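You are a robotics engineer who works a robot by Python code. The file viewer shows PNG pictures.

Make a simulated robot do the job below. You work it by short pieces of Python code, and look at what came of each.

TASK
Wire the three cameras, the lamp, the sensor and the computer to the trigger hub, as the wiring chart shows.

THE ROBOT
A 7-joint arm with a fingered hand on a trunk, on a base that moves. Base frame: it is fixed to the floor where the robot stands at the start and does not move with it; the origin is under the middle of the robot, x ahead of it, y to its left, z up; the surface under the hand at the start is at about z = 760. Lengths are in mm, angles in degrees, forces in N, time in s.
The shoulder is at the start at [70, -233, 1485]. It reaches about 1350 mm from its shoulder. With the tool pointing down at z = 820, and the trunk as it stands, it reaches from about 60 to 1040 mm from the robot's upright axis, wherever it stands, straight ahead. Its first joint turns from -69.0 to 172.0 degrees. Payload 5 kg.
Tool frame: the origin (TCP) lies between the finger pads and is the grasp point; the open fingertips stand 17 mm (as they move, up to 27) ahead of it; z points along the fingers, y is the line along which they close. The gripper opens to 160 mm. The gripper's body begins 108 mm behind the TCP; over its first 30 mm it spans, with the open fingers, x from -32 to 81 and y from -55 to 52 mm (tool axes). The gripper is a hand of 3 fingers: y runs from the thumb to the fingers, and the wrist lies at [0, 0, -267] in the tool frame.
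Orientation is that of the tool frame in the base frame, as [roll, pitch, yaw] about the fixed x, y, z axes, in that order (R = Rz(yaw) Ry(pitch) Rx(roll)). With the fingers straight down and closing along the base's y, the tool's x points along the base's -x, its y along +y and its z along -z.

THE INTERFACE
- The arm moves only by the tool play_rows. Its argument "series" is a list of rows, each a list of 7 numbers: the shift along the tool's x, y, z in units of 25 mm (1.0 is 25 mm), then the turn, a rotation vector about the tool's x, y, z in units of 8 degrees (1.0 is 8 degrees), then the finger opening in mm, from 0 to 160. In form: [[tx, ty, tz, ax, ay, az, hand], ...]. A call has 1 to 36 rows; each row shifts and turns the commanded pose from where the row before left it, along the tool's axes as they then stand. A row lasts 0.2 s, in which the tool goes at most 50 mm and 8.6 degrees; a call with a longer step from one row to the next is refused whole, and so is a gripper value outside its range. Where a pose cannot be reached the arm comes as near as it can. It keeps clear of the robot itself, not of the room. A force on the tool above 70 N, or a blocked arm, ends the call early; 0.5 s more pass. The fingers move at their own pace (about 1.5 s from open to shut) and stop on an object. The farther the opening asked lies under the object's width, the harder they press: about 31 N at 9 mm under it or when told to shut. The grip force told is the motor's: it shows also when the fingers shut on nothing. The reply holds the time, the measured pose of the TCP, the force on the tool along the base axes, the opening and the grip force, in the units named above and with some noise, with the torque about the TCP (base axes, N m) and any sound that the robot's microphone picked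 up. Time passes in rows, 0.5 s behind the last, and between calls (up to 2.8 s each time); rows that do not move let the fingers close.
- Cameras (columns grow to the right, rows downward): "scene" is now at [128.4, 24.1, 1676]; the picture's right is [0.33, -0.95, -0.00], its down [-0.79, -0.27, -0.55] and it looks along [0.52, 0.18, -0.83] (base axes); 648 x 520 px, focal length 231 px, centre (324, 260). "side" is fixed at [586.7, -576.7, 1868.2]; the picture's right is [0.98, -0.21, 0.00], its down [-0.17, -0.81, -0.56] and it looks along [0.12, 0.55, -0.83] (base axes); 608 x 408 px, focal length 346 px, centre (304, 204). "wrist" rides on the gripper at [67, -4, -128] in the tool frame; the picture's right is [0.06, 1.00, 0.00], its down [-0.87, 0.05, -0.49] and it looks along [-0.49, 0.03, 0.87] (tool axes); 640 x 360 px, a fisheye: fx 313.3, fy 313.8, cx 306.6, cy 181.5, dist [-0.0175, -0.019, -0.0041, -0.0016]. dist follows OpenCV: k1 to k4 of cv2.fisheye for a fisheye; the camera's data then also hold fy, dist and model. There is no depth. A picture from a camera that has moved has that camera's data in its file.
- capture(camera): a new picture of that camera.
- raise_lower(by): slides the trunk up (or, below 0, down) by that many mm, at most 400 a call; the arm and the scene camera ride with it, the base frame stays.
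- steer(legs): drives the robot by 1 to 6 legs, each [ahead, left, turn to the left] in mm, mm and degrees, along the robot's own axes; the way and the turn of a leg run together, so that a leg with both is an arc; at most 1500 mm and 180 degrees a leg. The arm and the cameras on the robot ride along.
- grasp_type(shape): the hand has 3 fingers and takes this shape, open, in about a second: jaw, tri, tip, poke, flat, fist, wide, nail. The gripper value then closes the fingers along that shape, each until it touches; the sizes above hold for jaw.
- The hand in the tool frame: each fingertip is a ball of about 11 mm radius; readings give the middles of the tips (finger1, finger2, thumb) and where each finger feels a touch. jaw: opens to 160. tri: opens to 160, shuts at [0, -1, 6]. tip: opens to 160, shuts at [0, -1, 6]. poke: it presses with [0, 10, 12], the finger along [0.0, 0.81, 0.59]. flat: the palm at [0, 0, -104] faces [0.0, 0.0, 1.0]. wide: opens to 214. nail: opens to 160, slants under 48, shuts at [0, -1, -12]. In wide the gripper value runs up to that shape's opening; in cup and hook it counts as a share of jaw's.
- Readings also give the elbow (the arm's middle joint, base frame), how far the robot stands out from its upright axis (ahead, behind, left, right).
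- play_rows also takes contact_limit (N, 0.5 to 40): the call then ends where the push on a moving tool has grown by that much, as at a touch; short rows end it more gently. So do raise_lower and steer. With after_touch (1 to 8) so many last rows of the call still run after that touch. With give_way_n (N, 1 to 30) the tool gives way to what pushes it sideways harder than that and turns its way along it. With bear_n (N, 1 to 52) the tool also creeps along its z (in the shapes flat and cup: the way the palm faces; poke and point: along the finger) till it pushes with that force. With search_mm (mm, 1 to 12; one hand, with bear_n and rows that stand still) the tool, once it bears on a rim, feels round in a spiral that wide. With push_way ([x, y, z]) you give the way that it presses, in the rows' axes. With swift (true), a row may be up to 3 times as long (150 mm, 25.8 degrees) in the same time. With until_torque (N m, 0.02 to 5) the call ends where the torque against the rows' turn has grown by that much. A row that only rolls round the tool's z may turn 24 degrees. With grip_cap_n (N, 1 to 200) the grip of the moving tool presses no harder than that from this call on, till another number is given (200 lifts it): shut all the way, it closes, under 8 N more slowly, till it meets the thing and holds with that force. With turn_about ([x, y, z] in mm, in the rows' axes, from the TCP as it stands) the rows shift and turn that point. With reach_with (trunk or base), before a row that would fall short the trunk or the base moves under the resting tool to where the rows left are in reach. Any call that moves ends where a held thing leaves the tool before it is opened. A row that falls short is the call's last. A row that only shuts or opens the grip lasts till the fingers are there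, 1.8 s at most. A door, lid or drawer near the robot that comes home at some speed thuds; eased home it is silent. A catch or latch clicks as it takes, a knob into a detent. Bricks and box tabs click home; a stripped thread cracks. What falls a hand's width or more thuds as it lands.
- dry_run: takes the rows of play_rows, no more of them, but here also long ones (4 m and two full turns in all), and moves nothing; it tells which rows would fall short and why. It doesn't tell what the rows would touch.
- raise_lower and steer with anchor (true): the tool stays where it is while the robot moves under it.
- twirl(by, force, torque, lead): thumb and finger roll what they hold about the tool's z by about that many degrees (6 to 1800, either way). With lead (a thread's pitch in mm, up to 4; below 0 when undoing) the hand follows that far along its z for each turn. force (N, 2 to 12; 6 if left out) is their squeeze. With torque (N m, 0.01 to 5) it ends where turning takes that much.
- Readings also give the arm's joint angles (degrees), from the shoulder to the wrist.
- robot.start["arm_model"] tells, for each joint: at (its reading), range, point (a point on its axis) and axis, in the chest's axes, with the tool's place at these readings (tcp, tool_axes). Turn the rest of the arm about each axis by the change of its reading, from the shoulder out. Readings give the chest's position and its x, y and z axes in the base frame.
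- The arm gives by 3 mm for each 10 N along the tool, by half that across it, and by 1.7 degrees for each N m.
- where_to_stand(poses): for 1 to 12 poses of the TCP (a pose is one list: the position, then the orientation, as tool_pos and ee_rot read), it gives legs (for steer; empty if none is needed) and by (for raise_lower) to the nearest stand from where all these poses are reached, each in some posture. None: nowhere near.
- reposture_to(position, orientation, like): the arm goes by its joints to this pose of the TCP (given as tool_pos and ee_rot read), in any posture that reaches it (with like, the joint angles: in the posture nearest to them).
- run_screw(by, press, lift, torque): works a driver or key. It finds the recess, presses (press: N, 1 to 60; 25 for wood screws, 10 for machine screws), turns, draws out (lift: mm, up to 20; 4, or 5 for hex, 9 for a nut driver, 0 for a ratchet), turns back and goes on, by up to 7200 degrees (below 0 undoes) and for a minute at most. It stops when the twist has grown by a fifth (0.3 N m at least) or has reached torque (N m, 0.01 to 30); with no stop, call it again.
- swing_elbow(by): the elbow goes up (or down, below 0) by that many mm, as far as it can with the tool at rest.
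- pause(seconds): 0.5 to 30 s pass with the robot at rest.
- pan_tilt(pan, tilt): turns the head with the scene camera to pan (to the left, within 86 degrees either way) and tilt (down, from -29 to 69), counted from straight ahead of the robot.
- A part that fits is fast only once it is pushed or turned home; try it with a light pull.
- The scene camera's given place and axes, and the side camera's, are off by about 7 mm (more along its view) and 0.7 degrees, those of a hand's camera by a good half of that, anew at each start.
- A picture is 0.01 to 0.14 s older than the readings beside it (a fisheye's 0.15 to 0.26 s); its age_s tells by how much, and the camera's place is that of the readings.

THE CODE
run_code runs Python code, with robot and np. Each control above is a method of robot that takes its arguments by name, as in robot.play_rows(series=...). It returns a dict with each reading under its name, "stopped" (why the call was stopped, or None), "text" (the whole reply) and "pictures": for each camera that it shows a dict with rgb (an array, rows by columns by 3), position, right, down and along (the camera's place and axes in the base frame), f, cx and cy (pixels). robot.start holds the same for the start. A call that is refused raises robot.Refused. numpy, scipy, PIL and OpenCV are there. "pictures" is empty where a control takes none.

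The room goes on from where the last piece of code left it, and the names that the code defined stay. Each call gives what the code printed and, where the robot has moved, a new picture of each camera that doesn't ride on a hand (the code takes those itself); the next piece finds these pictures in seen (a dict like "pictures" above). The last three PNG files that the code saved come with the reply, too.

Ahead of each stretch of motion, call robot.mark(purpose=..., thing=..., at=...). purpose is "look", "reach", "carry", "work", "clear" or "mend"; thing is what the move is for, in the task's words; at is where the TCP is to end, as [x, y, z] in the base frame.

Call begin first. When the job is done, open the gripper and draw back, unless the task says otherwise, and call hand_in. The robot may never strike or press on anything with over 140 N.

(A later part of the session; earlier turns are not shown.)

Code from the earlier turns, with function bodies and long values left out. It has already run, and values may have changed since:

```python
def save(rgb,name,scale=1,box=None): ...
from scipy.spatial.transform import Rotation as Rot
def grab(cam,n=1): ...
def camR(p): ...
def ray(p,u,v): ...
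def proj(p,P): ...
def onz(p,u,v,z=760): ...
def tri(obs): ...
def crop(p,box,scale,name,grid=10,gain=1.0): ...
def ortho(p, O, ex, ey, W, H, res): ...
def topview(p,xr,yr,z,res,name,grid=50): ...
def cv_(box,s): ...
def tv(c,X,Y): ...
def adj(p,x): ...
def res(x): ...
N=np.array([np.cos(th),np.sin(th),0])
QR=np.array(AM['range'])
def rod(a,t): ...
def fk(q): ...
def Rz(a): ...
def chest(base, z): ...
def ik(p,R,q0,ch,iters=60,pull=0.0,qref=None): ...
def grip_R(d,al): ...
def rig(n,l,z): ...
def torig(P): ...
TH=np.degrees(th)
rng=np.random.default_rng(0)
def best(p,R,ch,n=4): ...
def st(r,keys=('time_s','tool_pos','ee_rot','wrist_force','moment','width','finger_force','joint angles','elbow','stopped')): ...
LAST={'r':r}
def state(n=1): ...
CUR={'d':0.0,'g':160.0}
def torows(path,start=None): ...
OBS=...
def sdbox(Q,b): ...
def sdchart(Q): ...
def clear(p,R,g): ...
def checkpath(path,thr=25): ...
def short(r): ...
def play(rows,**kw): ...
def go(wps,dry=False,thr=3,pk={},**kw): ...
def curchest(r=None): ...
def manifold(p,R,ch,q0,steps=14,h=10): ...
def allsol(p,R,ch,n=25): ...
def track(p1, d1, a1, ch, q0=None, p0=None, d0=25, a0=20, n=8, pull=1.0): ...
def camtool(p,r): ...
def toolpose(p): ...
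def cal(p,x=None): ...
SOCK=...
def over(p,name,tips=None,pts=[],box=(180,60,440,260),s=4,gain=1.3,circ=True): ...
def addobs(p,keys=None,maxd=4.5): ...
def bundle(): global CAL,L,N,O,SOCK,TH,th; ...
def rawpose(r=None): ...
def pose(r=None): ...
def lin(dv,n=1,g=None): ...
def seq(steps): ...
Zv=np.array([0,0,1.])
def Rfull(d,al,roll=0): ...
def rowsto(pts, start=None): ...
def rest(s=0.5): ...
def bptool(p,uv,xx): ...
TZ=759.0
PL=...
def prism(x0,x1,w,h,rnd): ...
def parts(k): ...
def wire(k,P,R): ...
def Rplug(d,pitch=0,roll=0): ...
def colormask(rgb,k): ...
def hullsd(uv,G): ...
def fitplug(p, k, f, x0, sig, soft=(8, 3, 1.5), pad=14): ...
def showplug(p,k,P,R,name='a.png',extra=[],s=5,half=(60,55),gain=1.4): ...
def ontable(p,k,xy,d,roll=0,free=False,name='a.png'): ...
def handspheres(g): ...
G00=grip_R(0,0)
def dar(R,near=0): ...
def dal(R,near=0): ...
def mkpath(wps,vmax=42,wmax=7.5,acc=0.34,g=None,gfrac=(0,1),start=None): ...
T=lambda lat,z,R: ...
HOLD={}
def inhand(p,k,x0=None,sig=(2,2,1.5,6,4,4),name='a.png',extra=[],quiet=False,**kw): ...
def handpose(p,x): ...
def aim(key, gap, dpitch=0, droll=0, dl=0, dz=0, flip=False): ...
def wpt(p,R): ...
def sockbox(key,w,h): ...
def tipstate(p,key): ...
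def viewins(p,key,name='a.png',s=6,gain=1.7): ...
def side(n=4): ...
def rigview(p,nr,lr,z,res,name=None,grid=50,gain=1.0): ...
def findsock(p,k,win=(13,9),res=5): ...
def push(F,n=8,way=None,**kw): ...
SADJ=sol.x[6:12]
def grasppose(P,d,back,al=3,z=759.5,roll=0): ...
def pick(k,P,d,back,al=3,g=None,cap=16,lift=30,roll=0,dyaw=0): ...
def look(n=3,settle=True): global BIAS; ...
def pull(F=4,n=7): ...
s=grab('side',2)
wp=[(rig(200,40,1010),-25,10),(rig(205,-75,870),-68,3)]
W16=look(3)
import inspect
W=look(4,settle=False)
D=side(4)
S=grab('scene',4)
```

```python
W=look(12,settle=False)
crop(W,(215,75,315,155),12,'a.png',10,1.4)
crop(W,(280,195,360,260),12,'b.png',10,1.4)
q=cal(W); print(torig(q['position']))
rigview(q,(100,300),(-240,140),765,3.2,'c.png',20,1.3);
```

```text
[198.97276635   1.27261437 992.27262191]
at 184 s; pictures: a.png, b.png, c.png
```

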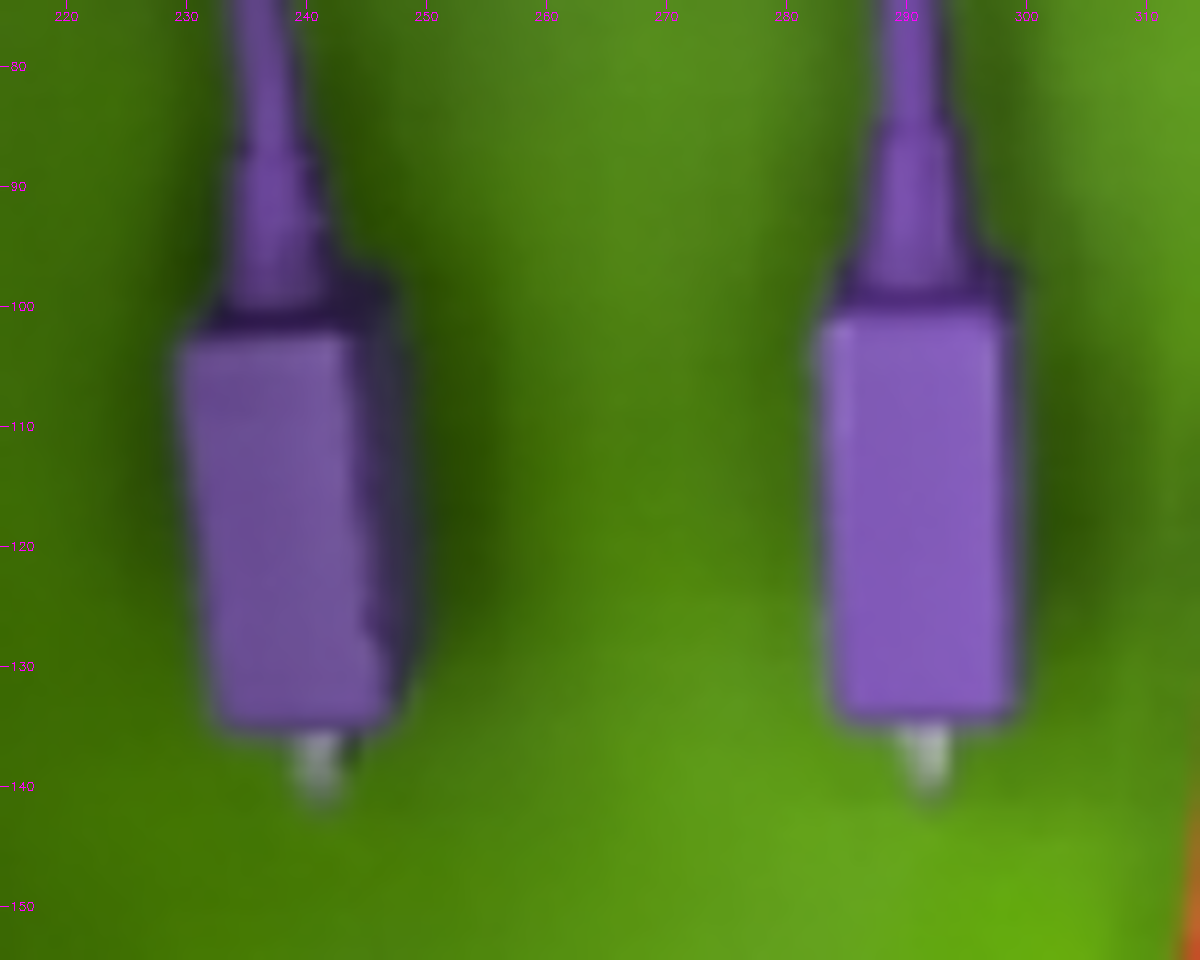

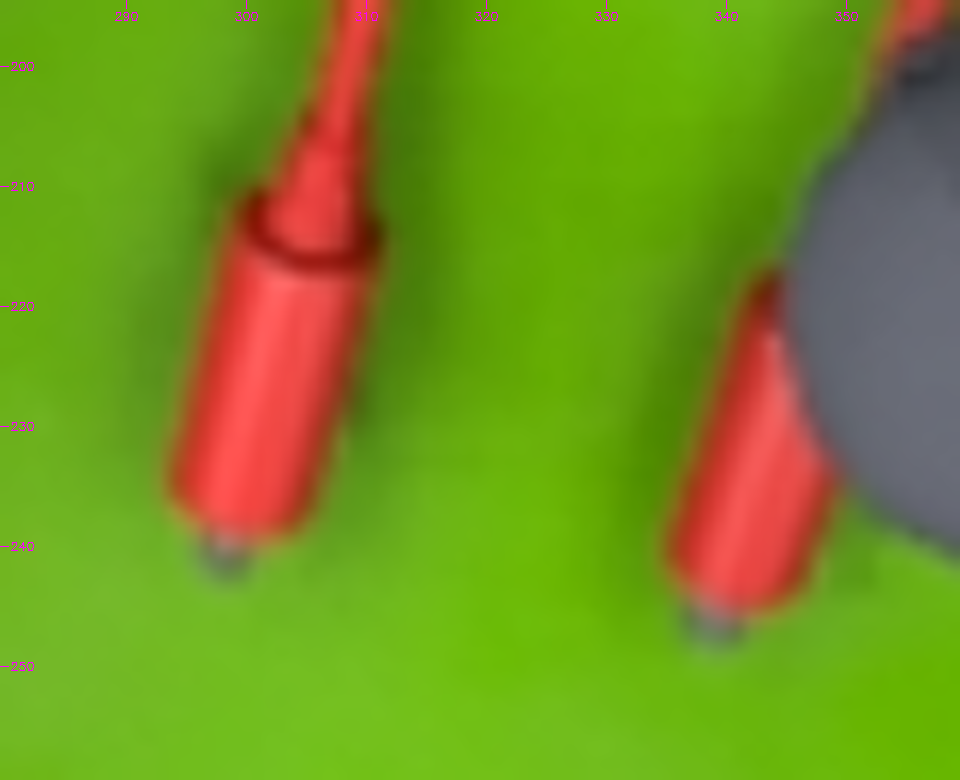

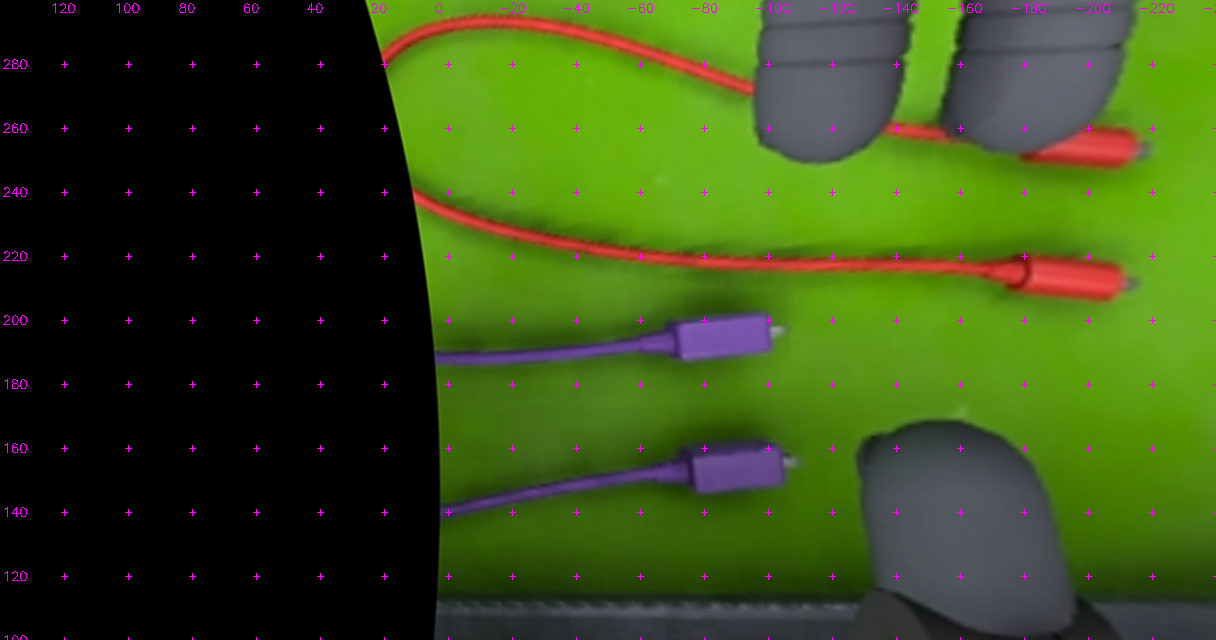

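```python
print(QR)
PL['purple']=dict(w=16,h=11.7,L=27,tw=8.3,th=2.5,tl=7,rl=10,rr=3.2,round=False)
for w,h in [(13,11.7),(14.5,11.7),(16,11.7),(18,11.7),(16,11),(16,12.4),(18,11),(20,11)]:
    PL['purple'].update(w=w,h=h); print(w,h)
    for n_,l_ in[(195,-86),(154,-90)]:
        ontable(W,'purple',rig(n_,l_,0)[:2],-66,roll=90,name=None)
ch=curchest()
for key in ['SEN','CD']:
  for ro in (-90,):
    R=Rot.from_rotvec(N*np.radians(ro)).as_matrix()@grip_R(TH,4)
    p=rig(-26,SOCK[key][0],SOCK[key][1])+R[:,2]*7
    print(key,{k:round(v) for k,v in clear(p,R,12).items() if v<60})
    for q_,P in allsol(p,R,ch,25)[::3]: print(q_.round(),P[3].round())
```

```text
[[ -66.  170.]
 [ -23.  147.]
 [-147.  147.]
 [   2.  144.]
 [ -84.   84.]
 [-115.  115.]
 [-172.  172.]]
13 11.7
purple mid [822.4 433.9 -64.3] front [828.3 421.7 765.5] rms 0.096
purple mid [785.7 415.9 -65.2] front [791.4 403.7 765.5] rms 0.162
14.5 11.7
purple mid [822.3 434.4 -64.2] front [828.1 422.2 766.2] rms 0.112
purple mid [785.6 416.5 -66. ] front [791.1 404.2 766.2] rms 0.194
16 11.7
purple mid [822.  434.9 -64.3] front [827.9 422.8 767. ] rms 0.133
purple mid [785.7 416.8 -66.3] front [791.1 404.5 767. ] rms 0.224
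18 11.7
purple mid [821.8 435.7 -64.4] front [827.6 423.5 768. ] rms 0.159
purple mid [785.6 417.7 -66.1] front [791.1 405.4 768. ] rms 0.261
16 11
purple mid [822.1 434.9 -64. ] front [828.  422.8 767. ] rms 0.096
purple mid [785.7 416.9 -65.2] front [791.4 404.6 767. ] rms 0.177
16 12.4
purple mid [822.  435.  -65.4] front [827.7 422.7 767. ] rms 0.19
purple mid [785.5 416.8 -66.8] front [790.8 404.4 767. ] rms 0.265
18 11
purple mid [821.8 435.7 -64. ] front [827.7 423.5 768. ] rms 0.117
purple mid [785.7 417.7 -65.5] front [791.3 405.4 768. ] rms 0.22
20 11
purple mid [821.5 436.5 -64. ] front [827.4 424.3 769. ] rms 0.141
purple mid [785.6 418.6 -65.7] front [791.2 406.3 769. ] rms 0.258
SEN {'rig': 0, 'lens': 13, 'block': 27}
CD {'rig': 0, 'lens': 13}
at 184 s; pictures: none, as the robot has not moved
```

```python
import io,contextlib
def fitdims(k,W,starts,roll,grid):
    out=[]
    for dims in grid:
        PL[k].update(dims); e=0
        for xy,d in starts:
            m=PL[k]
            def f(x):
                a=np.radians(roll); hz=m['h']/2 if m['round'] else (m['h']*abs(np.cos(a))+m['w']*abs(np.sin(a)))/2
                R=Rplug(x[2],0,roll); return np.array([x[0],x[1],TZ+hz])+R[:,0]*m['L']/2,R
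            x,ee=fitplug(W,k,f,[*xy,d],[15,15,20],soft=(3,1.5)); e+=ee
        out.append((round(e,3),dims))
    out.sort(key=lambda t:t[0]); return out
o=fitdims('purple',W,[((822.3,434),-64.3),((785.7,416),-65.2)],90,[dict(w=w,h=h,L=L_) for w in(11,12.5,14,16) for h in(9.5,10.2,11) for L_ in(26,27,28)])
print(o[:8])
def allsol2(p,R,ch,n=60):
    S=[]
    for i in range(n):
        s=rng.uniform(QR[:,0]*0.9,QR[:,1]*0.9); s[3]=rng.uniform(40,130)
        q,e,P=ik(p,R,s,ch,60)
        if e<1: S.append((q,P))
    return sorted(S,key=lambda t:t[1][3,2])
R=Rot.from_rotvec(N*np.radians(-90)).as_matrix()@grip_R(TH,4)
p=rig(-26,*SOCK['SEN'])+R[:,2]*7
for q_,P in allsol2(p,R,ch): print(q_.round(),torig(P[3]).round())
```

```text
[(np.float64(0.181), {'w': 11, 'h': 11, 'L': 27}), (np.float64(0.181), {'w': 12.5, 'h': 11, 'L': 27}), (np.float64(0.186), {'w': 12.5, 'h': 11, 'L': 26}), (np.float64(0.189), {'w': 11, 'h': 11, 'L': 28}), (np.float64(0.189), {'w': 14, 'h': 11, 'L': 26}), (np.float64(0.204), {'w': 11, 'h': 11, 'L': 26}), (np.float64(0.207), {'w': 14, 'h': 10.2, 'L': 26}), (np.float64(0.209), {'w': 14, 'h': 11, 'L': 27})]
[ 17. -13.  24.  79.  64.  17. 172.] [-455.  228.  970.]
[ 17. -13.  24.  79.  64.  17. 172.] [-455.  228.  970.]
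[ 17. -13.  24.  79.  64.  17. 172.] [-454.  230.  970.]
[ 18. -14.  26.  79.  62.  19. 171.] [-451.  239.  974.]
[ 22. -20.  38.  81.  50.  25. 164.] [-429.  291.  999.]
[ 70. -21. 139.  80. -54.  23. 101.] [-162.  294. 1275.]
[ 72. -18. 147.  79. -61.  19.  97.] [-145.  263. 1291.]
[ 72. -18. 147.  79. -61.  19.  97.] [-145.  263. 1291.]
at 184 s; pictures: none, as the robot has not moved
```

```python
PL['purple'].update(w=12.6,h=11,L=27)
def marg(q): return np.min(np.minimum(q-QR[:,0],QR[:,1]-q))
def follow(poses,ch,q0,pull=1.0):
    q=np.array(q0,float); worst=0; mm=1e9
    for i,(p,R) in enumerate(poses):
        q,e,P=ik(p,R,q,ch,20 if i<len(poses)-1 else 70,pull); worst=max(worst,e)
    return q,e,P
def rolled(key,ro,al=4):
    R=Rot.from_rotvec(N*np.radians(ro)).as_matrix()@grip_R(TH,al); return rig(-26,*SOCK[key])+R[:,2]*7,R
for bn,bl in[(-720,350),(-620,350),(-720,150),(-620,150),(-720,-50),(-620,-50),(-620,550)]:
  for hd in(-10,20,50):
    for z in(1250,1485):
        b=rig(bn,bl,0); c=chest((b[0],b[1],hd),z)
        q0,e,P=ik(rig(-100,0,950),grip_R(20,5),[75,33,-105,110,-65,-40,70],c,80,1.0)
        ps=[(rig(-100,0,950)+(rolled('SEN',-90)[0]-rig(-100,0,950))*k,rolled('SEN',-90*k)[1]) for k in np.linspace(0,1,8)]
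        q,e,P=follow(ps,c,q0)
        print(bn,bl,hd,z,'q0',q0.round(),'->',q.round(),round(e,1),torig(P[3]).round())
```

```text
-720 350 -10 1250 q0 [ 112.   21. -113.  110.  -66.   11.   58.] -> [ 102.  -23. -147.   82.  -84.  -12.   71.] 279.9 [-218.   66. 1326.]
-720 350 -10 1485 q0 [  89.   21. -111.  102.  -66.   -9.   50.] -> [  56.  -14. -100.    9.  -84. -100.   65.] 206.5 [-306.   42. 1181.]
-720 350 20 1250 q0 [ 117.   60. -117.  127.  -78.    4.   65.] -> [ 107.    6. -147.  107.  -84.   -7.   88.] 379.4 [-103.   76. 1389.]
-720 350 20 1485 q0 [  83.   60. -105.  118.  -70.  -17.   56.] -> [  79.    9. -147.   73.  -84.  -18.   85.] 304.8 [-106.   48. 1347.]
-720 350 50 1250 q0 [ 23. 123. -42. 138. -55.   5.  62.] -> [-66. 146. -14. 113. -84. -11. 101.] 89.0 [  -4.  120. 1406.]
-720 350 50 1485 q0 [ 32. 101. -69. 129. -51. -18.  54.] -> [  75.   44. -147.   86.  -84.  -19.   97.] 269.8 [ -10.   61. 1345.]
-620 350 -10 1250 q0 [ 114.   27. -113.  124.  -67.    7.   65.] -> [ 106.  -23. -147.   99.  -84.   -7.   84.] 284.5 [-124.   70. 1365.]
-620 350 -10 1485 q0 [  88.   27. -112.  115.  -67.  -15.   56.] -> [  77.  -19. -147.   67.  -84.  -22.   81.] 328.7 [-135.   35. 1341.]
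-620 350 20 1250 q0 [ 119.   66. -116.  140.  -80.    3.   72.] -> [ 107.    5. -147.  122.  -84.   -3.  102.] 379.6 [  -3.   92. 1391.]
-620 350 20 1485 q0 [  79.   65. -104.  130.  -71.  -23.   61.] -> [  82.    7. -147.   92.  -84.  -10.   99.] 370.7 [   3.   72. 1380.]
-620 350 50 1250 q0 [ 34. 128. -52. 144. -56.   2.  64.] -> [-66. 146. -14. 124. -84. -13. 115.] 112.5 [  96.  120. 1406.]
-620 350 50 1485 q0 [ 27. 106. -75. 138. -42. -26.  54.] -> [  74.   42. -147.   99.  -84.  -15.  111.] 308.0 [  90.   72. 1337.]
-720 150 -10 1250 q0 [ 114.    4. -110.  111.  -64.   11.   77.] -> [ 101.  -23. -147.   76.  -84.   -0.   72.] 217.1 [-217. -135. 1317.]
-720 150 -10 1485 q0 [  90.    3. -112.  102.  -66.   -9.   68.] -> [  53.  -23.  -79.    2.  -84. -115.   59.] 188.8 [-294.  -73. 1192.]
-720 150 20 1250 q0 [ 116.   37. -115.  128.  -70.    6.   88.] -> [ 107.  -15. -147.  106.  -84.   13.   89.] 329.1 [-123.   77. 1377.]
-720 150 20 1485 q0 [  88.   37. -113.  119.  -69.  -17.   80.] -> [  82.  -12. -147.   78.  -84.    5.   87.] 377.4 [-112.   54. 1380.]
-720 150 50 1250 q0 [ 126.   79. -120.  143.  -84.    3.   92.] -> [ 108.   23. -147.  124.  -84.   11.  104.] 385.7 [-1.000e+00  6.600e+01  1.389e+03]
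-720 150 50 1485 q0 [ 69.  78. -95. 132. -73. -25.  82.] -> [  80.   23. -147.   93.  -84.    3.  102.] 320.8 [   3.   67. 1364.]
-620 150 -10 1250 q0 [ 115.    7. -108.  124.  -63.    8.   86.] -> [ 106.  -23. -147.   94.  -84.    7.   86.] 206.5 [-124. -130. 1365.]
-620 150 -10 1485 q0 [  90.    5. -115.  116.  -66.  -15.   78.] -> [  71.  -23. -147.   57.  -84.  -14.   83.] 299.6 [-145. -118. 1294.]
-620 150 20 1250 q0 [ 118.   38. -115.  141.  -70.    4.  100.] -> [ 106.  -16. -147.  119.  -84.   16.  103.] 284.1 [ -25.   90. 1369.]
-620 150 20 1485 q0 [  88.   37. -116.  131.  -70.  -23.   90.] -> [  83.  -14. -147.   94.  -84.   11.  100.] 370.6 [ -16.   76. 1392.]
-620 150 50 1250 q0 [ 128.   80. -119.  144.  -84.    6.  104.] -> [ 103.   22. -147.  134.  -84.   14.  118.] 324.6 [ 107.   77. 1343.]
-620 150 50 1485 q0 [  68.   76. -100.  143.  -75.  -32.   93.] -> [  77.   21. -147.  104.  -84.    7.  114.] 301.7 [  95.   80. 1342.]
-720 -50 -10 1250 q0 [ 115.  -15. -105.  102.  -64.   14.   88.] -> [ 100.  -23. -147.   69.  -84.   10.   74.] 322.1 [-216. -335. 1310.]
-720 -50 -10 1485 q0 [  88.  -16. -110.   94.  -69.   -8.   79.] -> [  52.  -23.  -72.    2.  -84. -115.   53.] 293.3 [-299. -271. 1185.]
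-720 -50 20 1250 q0 [ 115.   15. -112.  119.  -66.    9.  102.] -> [ 107.  -23. -147.   92.  -84.   28.   79.] 269.8 [-151.  -45. 1368.]
-720 -50 20 1485 q0 [  91.   14. -114.  111.  -67.  -12.   95.] -> [  78.  -23. -147.   60.  -84.   16.   76.] 367.3 [-157.  -45. 1347.]
-720 -50 50 1250 q0 [ 119.   50. -118.  136.  -75.    4.  112.] -> [ 106.    3. -147.  115.  -84.   28.   98.] 310.9 [ -63.   54. 1377.]
-720 -50 50 1485 q0 [  87.   51. -113.  126.  -72.  -21.  104.] -> [  82.    3. -147.   88.  -84.   22.   96.] 333.4 [ -57.   51. 1378.]
-620 -50 -10 1250 q0 [ 117.  -13. -102.  116.  -62.   11.  100.] -> [ 107.  -23. -147.   89.  -84.   21.   86.] 300.8 [-126. -329. 1376.]
-620 -50 -10 1485 q0 [  89.  -15. -112.  107.  -69.  -12.   91.] -> [  52.  -23.  -67.    2.  -84. -115.   83.] 403.6 [-197. -273. 1188.]
-620 -50 20 1250 q0 [ 117.   13. -110.  131.  -65.    7.  115.] -> [ 108.  -23. -147.  105.  -84.   32.   92.] 208.6 [ -53.  -45. 1377.]
-620 -50 20 1485 q0 [  91.   12. -117.  122.  -68.  -17.  108.] -> [  81.  -23. -147.   78.  -84.   24.   90.] 328.8 [ -48.  -45. 1381.]
-620 -50 50 1250 q0 [ 120.   45. -117.  144.  -73.    4.  128.] -> [ 103.    2. -147.  124.  -84.   32.  112.] 231.3 [  37.   65. 1349.]
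-620 -50 50 1485 q0 [  88.   44. -118.  136.  -72.  -26.  119.] -> [  80.    1. -147.   98.  -84.   25.  109.] 284.1 [  31.   64. 1361.]
-620 550 -10 1250 q0 [ 113.   43. -115.  113.  -71.    9.   39.] -> [ 101.   -1. -147.   87.  -84.  -32.   73.] 257.6 [-176.   63. 1332.]
-620 550 -10 1485 q0 [  86.   43. -107.  106.  -67.  -11.   31.] -> [  60.   29. -101.   70.  -38. -107.  -18.] 0.0 [-415. -114. 1225.]
-620 550 20 1250 q0 [104.  87. -96. 127. -84.   2.  40.] -> [ 112.   30. -147.  112.  -84.  -29.   90.] 440.4 [ -75.   55. 1409.]
-620 550 20 1485 q0 [ 59.  84. -81. 119. -68. -16.  32.] -> [  76.   31. -147.   75.  -84.  -40.   87.] 229.9 [ -77.   48. 1334.]
-620 550 50 1250 q0 [ 49. 138. -76. 132. -55.   9.  32.] -> [-66. 124. -24. 109. -84. -34. 100.] 54.4 [  47.  120. 1344.]
-620 550 50 1485 q0 [ 23. 118. -90. 125. -19.  -9.  32.] -> [  62.   62. -147.   82.  -84.  -40.   96.] 135.6 [   3.   77. 1328.]
at 184 s; pictures: none, as the robot has not moved
```

```python
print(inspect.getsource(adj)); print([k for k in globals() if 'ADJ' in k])
robot.mark(purpose='look',thing='table in front of the hub',at=[float(v) for v in pose()[0]])
S=grab('scene',10); D=side(10)
Sx=adj(S,SADJ) if 'SADJ' in globals() else S
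rigview(Sx,(-300,120),(-330,460),762,1.6,'a.png',50,1.2)
rigview(D,(-300,420),(-600,460),762,1.2,'b.png',50,1.2);
```

```text
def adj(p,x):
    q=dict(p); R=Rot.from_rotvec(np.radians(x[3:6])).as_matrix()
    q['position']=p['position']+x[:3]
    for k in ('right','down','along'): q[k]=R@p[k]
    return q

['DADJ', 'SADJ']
at 184 s; pictures: a.png, b.png
```

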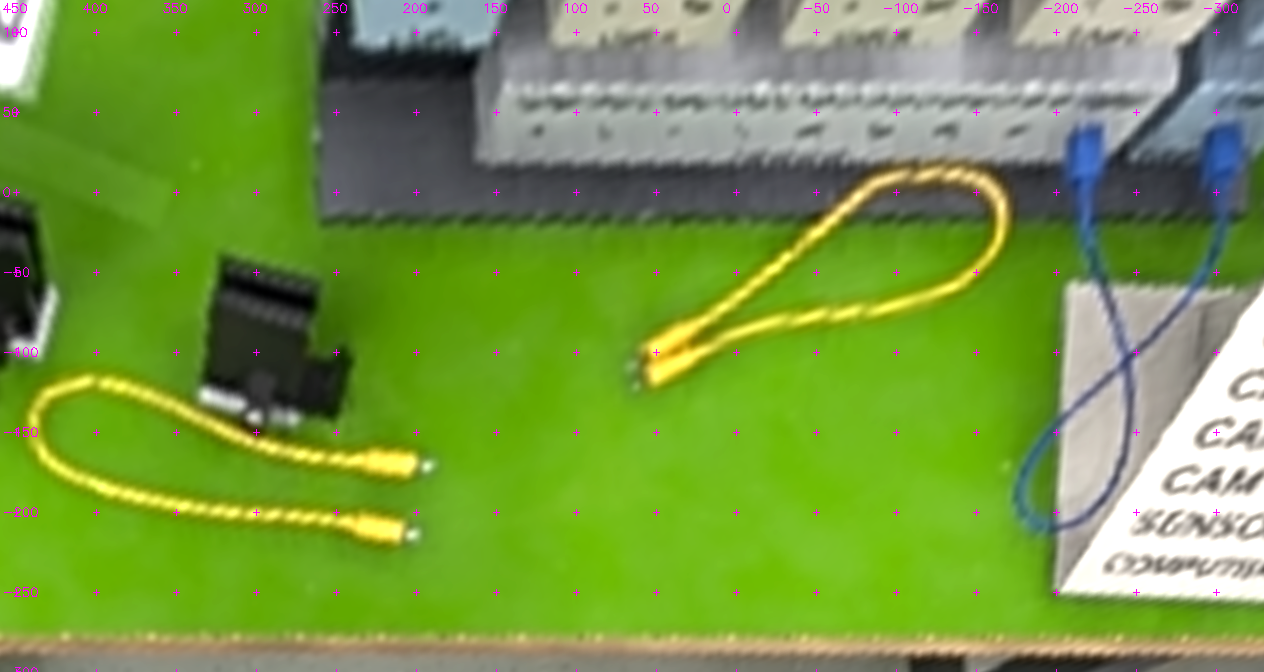

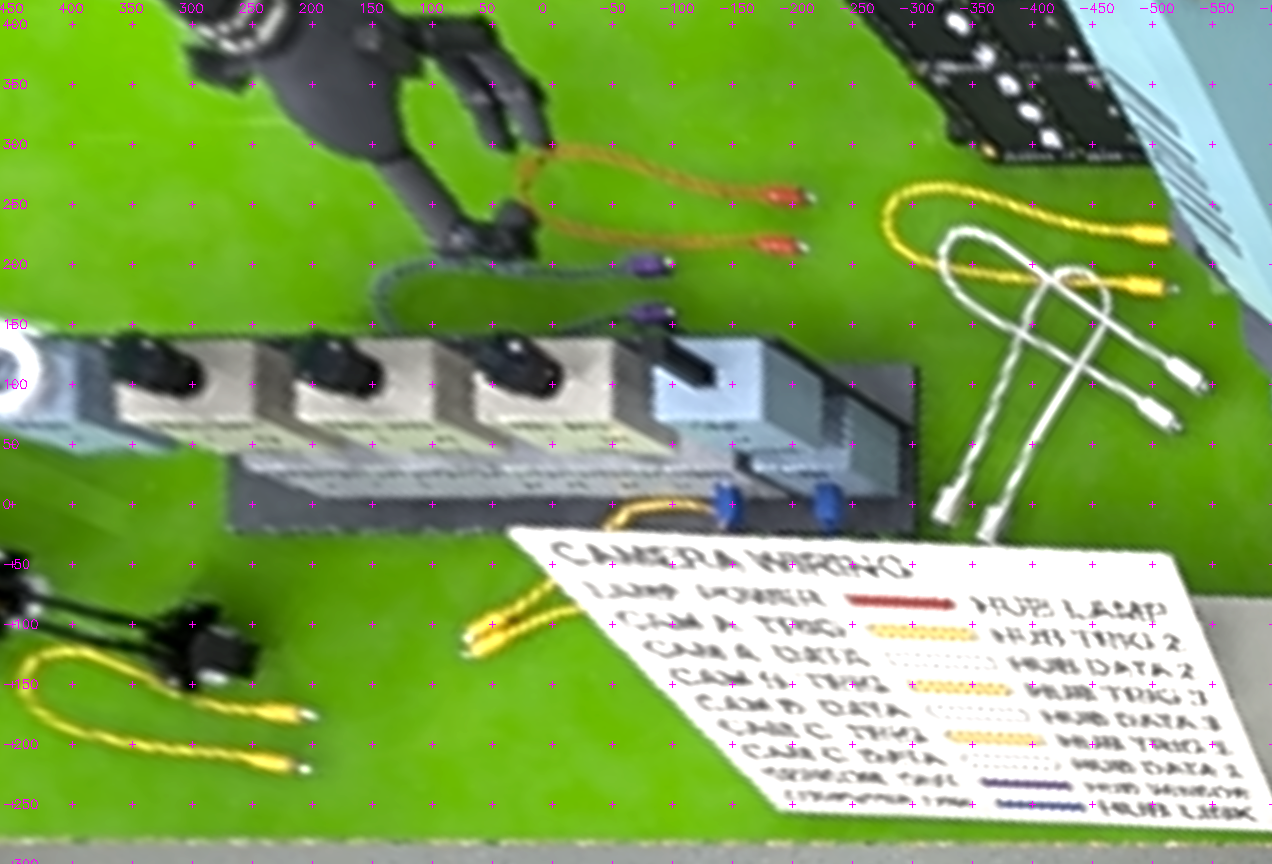

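```python
def gpose(P,d,back,al=3,z=759.5,roll=0,dyaw=0,flip=False,piv=17):
    dd=d+dyaw; c=P*[1,1,0]-Rplug(d)[:,0]*piv-Rplug(dd)[:,0]*(back-piv)
    R=Rfull(dd,al,roll)
    if flip: R=R@np.diag([-1.,-1,1])
    return c-(R@np.array([0,-1.0,-6]))*[1,1,0]+Zv*z,R
def wp(p,R,near): 
    d,al,ro=dar(R,near); return (p,d,al,ro)
P,d=ontable(W,'purple',(822.3,434),-64.3,roll=90,name=None)
pg,Rg=gpose(P,d,24,3,783,0,-14)
robot.mark(purpose='reach',thing='purple plug',at=[float(v) for v in pg-Zv*24])
r=go([wp(pg,Rg,-70)],g=22)
W=look(3); P,d=ontable(W,'purple',(822.3,434),d,roll=90,name='a.png')
save(np.clip(W['rgb']*1.3,0,255),'b.png',2)
```

```text
purple mid [822.5 433.7 -63.9] front [828.4 421.6 765.3] rms 0.078
t186.1 pos[820.2 443.2 783.4] rig[196.1 -74.2 783.4] d-77.9 al3.2 roll-0.1 F(n,l,z)[ 0.1  0.3 -0.7] M[-0.01, 0.02, -0.01] w21.5 ff0.1 q[  78   30 -117   52  -59    8  125] el[ 499  267 1368] 
   > joints allow a turn about the tool's z of: [60.0, -310.0]
purple mid [821.8 433.  -64.2] front [827.7 420.9 765.3] rms 0.105
at 187 s; pictures: scene, side, a.png, b.png
```

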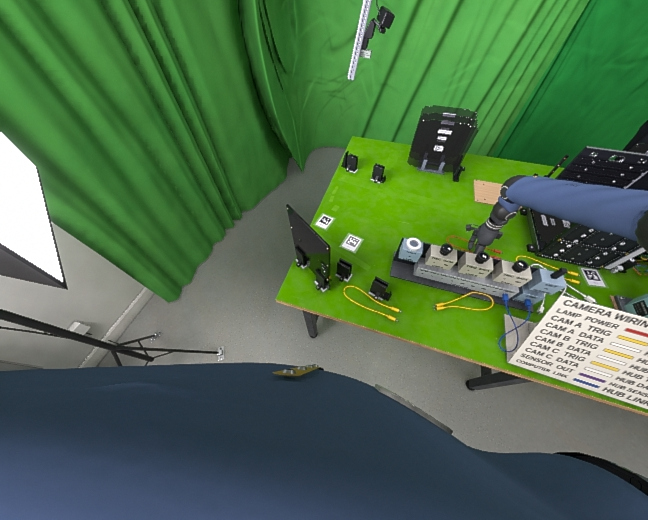

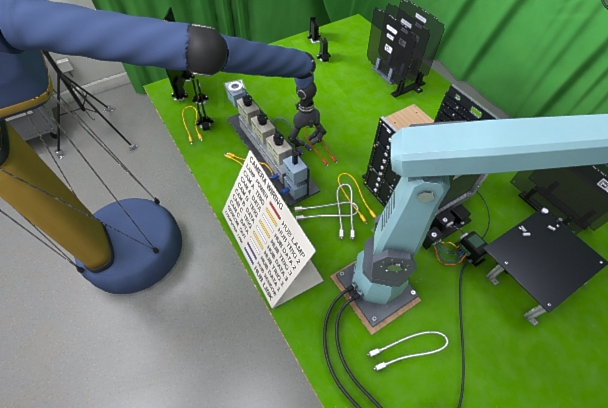

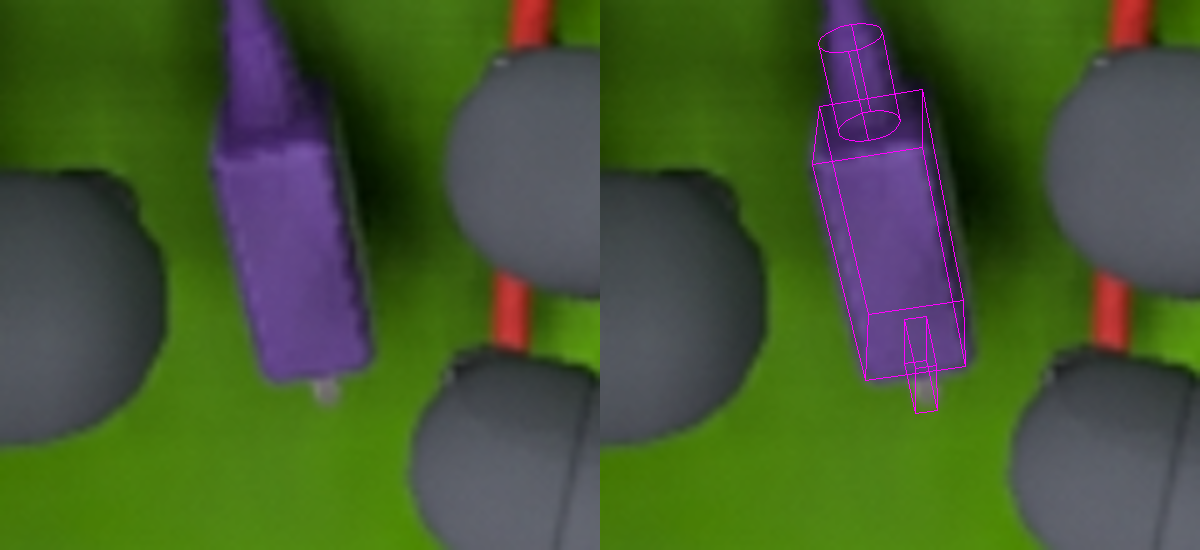

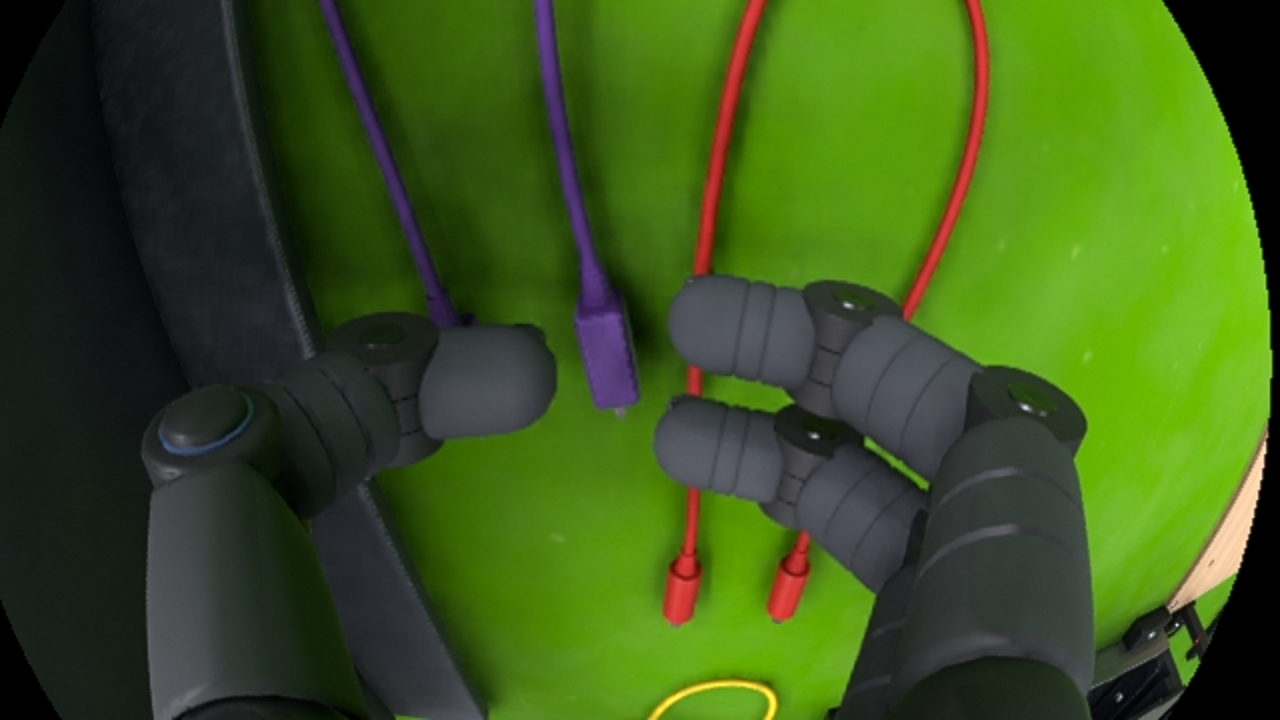

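```python
def down(P,d,back=24.5,al=3,roll=0,dyaw=0,flip=False,g=None,z=761.5):
    pg,Rg=gpose(P,d,back,al,z,roll,dyaw,flip); g=CUR['g'] if g is None else g; p,R=pose()
    r=play(rowsto([(pg+Zv*max(6,(p[2]-pg[2])*0.45),Rg,g,2),(pg,Rg,g,2)]))
    if r['stopped'] or r['wrist_force'][2]>4: return r
    return play(lin([0,0,0],3),bear_n=3)
def shut(k,P,d,roll=0,cap=16,lift=30,fit=True):
    Wp=look(1,settle=False); t,R=Wp['tool']
    Pp,dp=ontable(Wp,k,(P-Rplug(d)[:,0]*PL[k]['L']/2)[:2],d,name=None,roll=roll) if fit else (P,d)
    xt=np.r_[R.T@(Pp-t),Rot.from_matrix(G00@R.T@Rplug(dp,0,roll)).as_euler('ZYX',degrees=True)]; print('as on table',xt.round(1),'z',t[2].round(1))
    r=play(lin([0,0,0],1,0),bear_n=3,grip_cap_n=5)
    r=play(seq([(0*Zv,1,0),(Zv*14,2,0),(Zv*(lift-14),1,0)]),grip_cap_n=cap); print(r['fingertips'])
    HOLD.update(k=k,xt=xt,Wp=Wp); return r
r=down(P,d,24,3,0,-14)
if pose()[0][2]<762:
    r=shut('purple',P,d,90)
    W=look(3); x=inhand(W,'purple',[-24.5,-0.5,-5,2,3,90],sig=(3,2,1.5,8,3,4))
else: W=look(3)
save(np.clip(W['rgb']*1.3,0,255),'b.png',2)
```

```text
t187.9 pos[821.9 445.9 768. ] rig[198.6 -72.2 768. ] d-78.6 al2.9 roll-0.4 F(n,l,z)[ 2.8  5.  14.3] M[-0.19, 0.52, -0.16] w22.3 ff0.0 q[  77   28 -117   48  -59    9  124] el[ 496  281 1351] 
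   > touch: [-, -, [-4.9, -36.2, -8.7]]
   > joints allow a turn about the tool's z of: [60.0, -310.0]
at 189 s; pictures: scene, side, b.png
```

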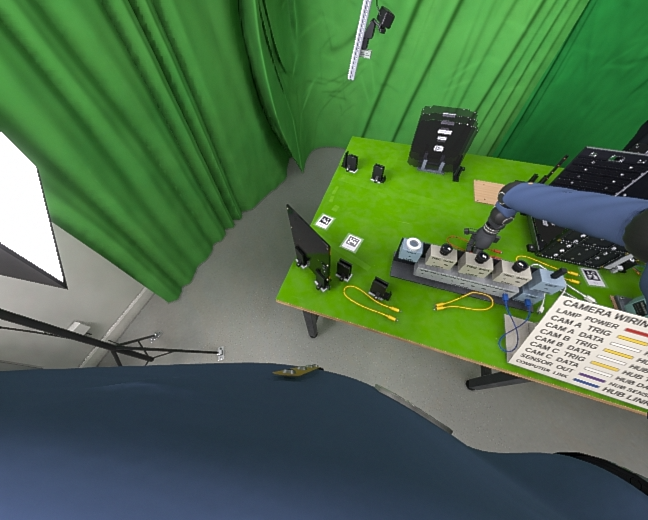

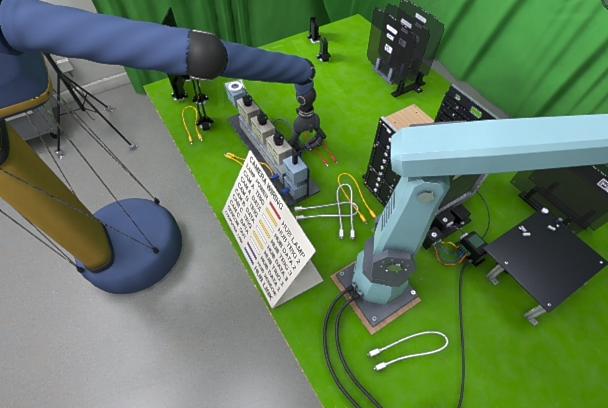

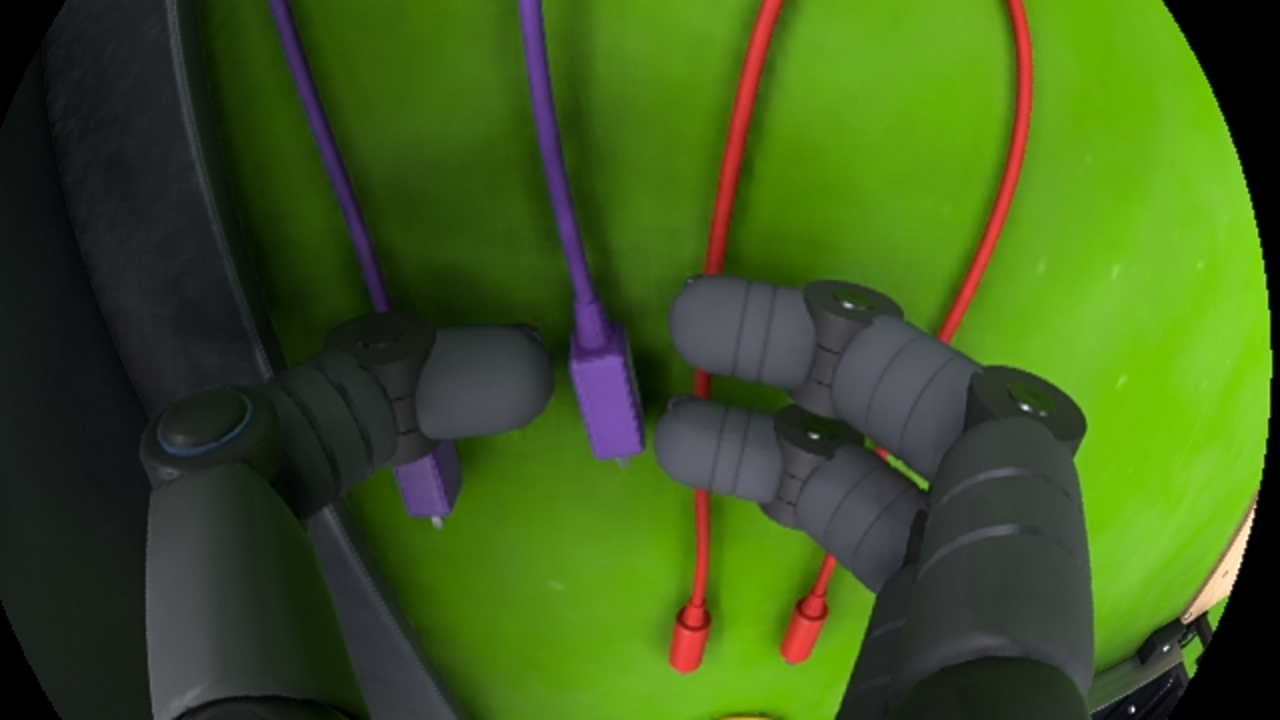

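```python
print(LAST['r']['text'])
PL['purple'].update(w=15,h=10.8)
P,d=ontable(W,'purple',(821.8,433.5),d,roll=90,name=None)
p0,R0=gpose(P,d,24,3,761.5,0,-14)
p1,R1=gpose(P,d,24.5,3,769.5,-3,-23)
robot.mark(purpose='mend',thing='purple plug',at=[float(v) for v in p1-Zv*8])
r=play(rowsto([(p0+Zv*8,R0,22,1),(p1,R1,22,2)],start=(p0,R0)))
W=look(2); save(np.clip(W['rgb']*1.3,0,255),'b.png',2)
P,d=ontable(W,'purple',(821.8,433.5),d,roll=90,name='a.png')
```

```text
time_s: 188.8
tool_pos: [820.2, 442.2, 762.5]
ee_rot: [179.7, 3.0, 101.5]
wrist_force: [0.4, -0.6, 4.7]
mean force: [0.59, 0.23, 4.22]
moment: [0.07, -0.03, 0.0]
width: 22.8
finger_force: 0.1
shape: nail
fingertips: [[15.3, 21.9, -11.7], [-14.3, 20.9, -12.1], [0.7, -23.7, -13.4]]
touch: [-, -, [-4.0, -48.9, -6.8]]
joint angles: [76.4, 29.1, -116.5, 49.8, -57.8, 8.0, 124.6]
elbow: [494.2, 274.1, 1349.5]
trunk travel left (down, up): [-874.0, 66.0]
robot x, y, heading: [-187.5, 528.2, 19.5]
stands out: [1011.0, 280.0, 280.0, 574.0]
chest position: [-181.2, 530.3, 1483.5]
chest axes: [[0.9423, 0.3347, -0.0052], [-0.3347, 0.9423, 0.004], [0.0062, -0.0021, 1.0]]
head pan, tilt: [19.0, 56.4]
purple mid [821.1 434.8 -63.3] front [827.2 422.7 766.5] rms 0.106
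t190.3 pos[822.  443.9 768.2] rig[198.  -74.1 768.2] d-87.4 al2.9 roll-2.9 F(n,l,z)[ 0.7  0.5 -0.2] M[-0.03, 0.01, -0.01] w22.5 ff0.1 q[  76   27 -114   43  -63   12  129] el[ 494  294 1343] 
   > joints allow a turn about the tool's z of: [60.0, -320.0]
purple mid [821.8 433.8 -64.3] front [827.7 421.6 766.5] rms 0.087
at 191 s; pictures: scene, side, b.png, a.png
```

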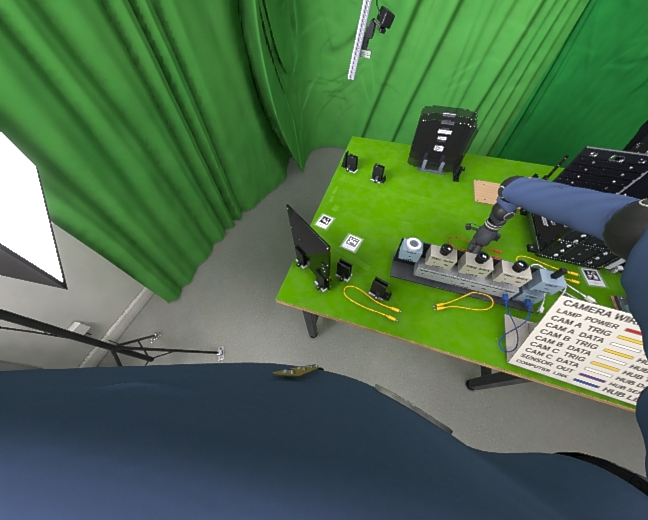

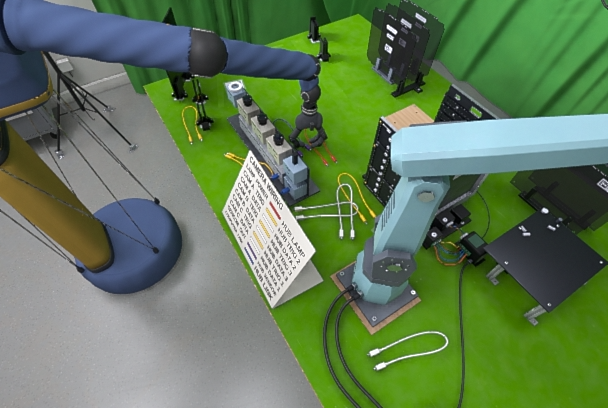

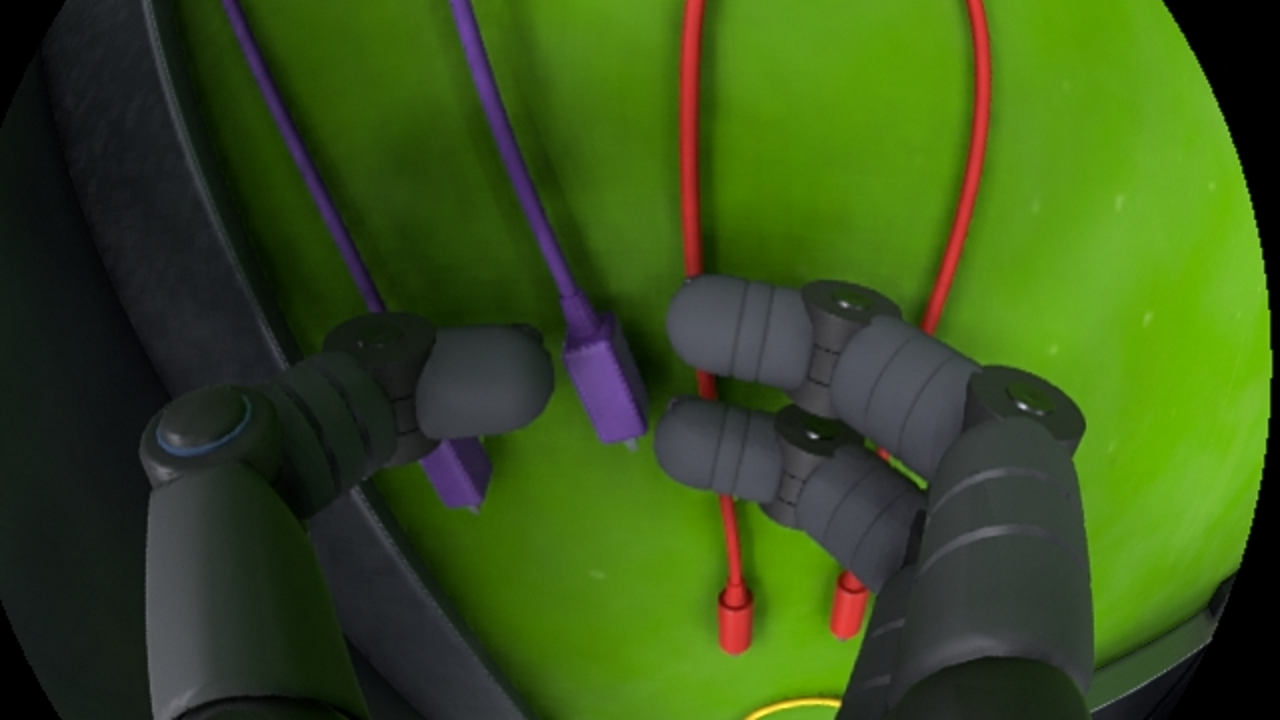

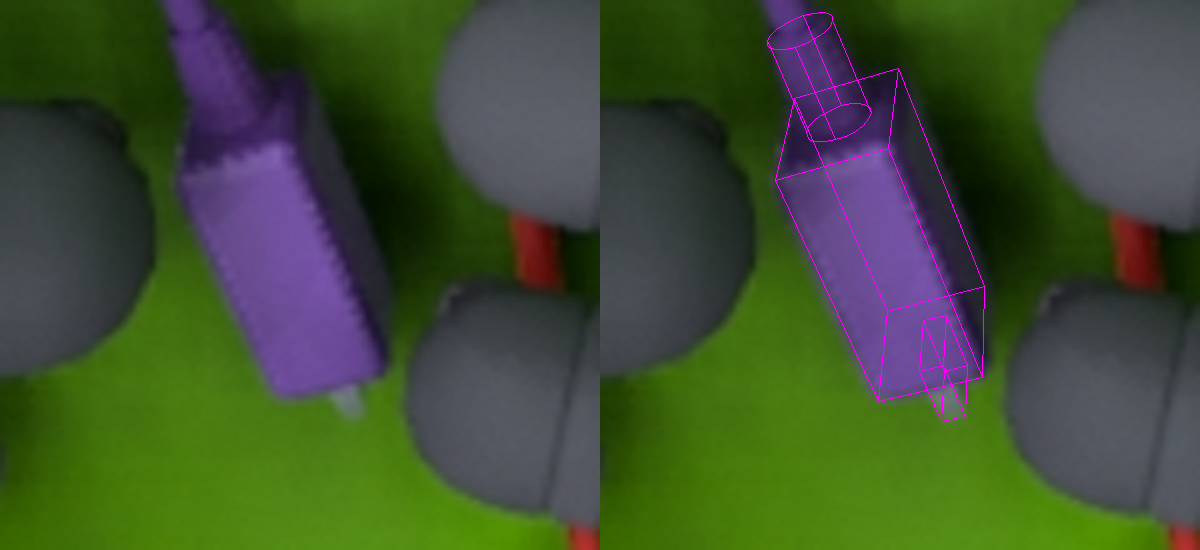

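```python
robot.mark(purpose='reach',thing='purple plug',at=[float(v) for v in pose()[0]-Zv*8])
r=play(seq([(-Zv*4,1,None)]))
r=play(lin([0,0,0],4),bear_n=3)
if pose()[0][2]<764.5:
    r=shut('purple',P,d,90)
    W=look(3); x=inhand(W,'purple',[-24.5,-0.5,-5,4,3,90],sig=(3,2,1.5,10,3,4))
else: W=look(3)
save(np.clip(W['rgb']*1.3,0,255),'b.png',2)
```

```text
t191.4 pos[821.8 443.5 765.8] rig[197.7 -74.4 765.8] d-87.3 al3.0 roll-3.0 F(n,l,z)[-0.4 -0.5  0.2] M[0.0, -0.01, 0.02] w22.5 ff0.1 q[  75   26 -114   43  -62   11  129] el[ 497  300 1338] 
   > joints allow a turn about the tool's z of: [60.0, -320.0]
t192.3 pos[820.8 443.  763.8] rig[196.6 -74.5 763.8] d-87.3 al2.8 roll-2.8 F(n,l,z)[ 1.1 -0.5  3.1] M[0.06, -0.04, -0.02] w22.7 ff0.0 q[  75   26 -114   42  -62   12  129] el[ 496  297 1334] 
   > mean force: [0.36, 0.35, 0.79]
   > joints allow a turn about the tool's z of: [60.0, -320.0]
purple mid [823.  434.6 -63.6] front [829.  422.5 766.5] rms 0.088
as on table [-21.2   5.1  -2.8  23.7   1.7  93.9] z 762.8
t193.3 pos[822.5 443.  762.5] rig[198.2 -75.2 762.5] d-87.4 al3.0 roll-2.9 F(n,l,z)[ 0.6 -0.9  3. ] M[0.02, -0.03, -0.01] w8.9 ff0.6 q[  75   26 -114   42  -62   12  129] el[ 496  297 1334] 
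   > touch: [[15.0, 4.4, -7.6], [-14.8, 6.7, -11.6], [-1.1, -6.3, -12.9]]
   > joints allow a turn about the tool's z of: [60.0, -320.0]
t195.0 pos[823.2 443.6 790.3] rig[199.  -74.8 790.3] d-87.4 al3.0 roll-2.9 F(n,l,z)[-0.5 -0.5 -0.5] M[0.0, 0.03, 0.01] w6.7 ff15.9 q[  77   28 -113   46  -64   10  130] el[ 497  284 1356] 
   > touch: [[15.8, 3.6, -8.6], [-14.9, 6.0, -11.9], [-1.3, -6.1, -11.1]]
   > joints allow a turn about the tool's z of: [50.0, -320.0]
[[14.9, 12.1, -13.6], [-14.6, 14.9, -12.7], [0.3, -15.0, -13.6]]
in hand [-21.9  -1.3  -2.9  -3.5   6.1  85.4] rms 0.082
at 196 s; pictures: scene, side, a.png, b.png
```

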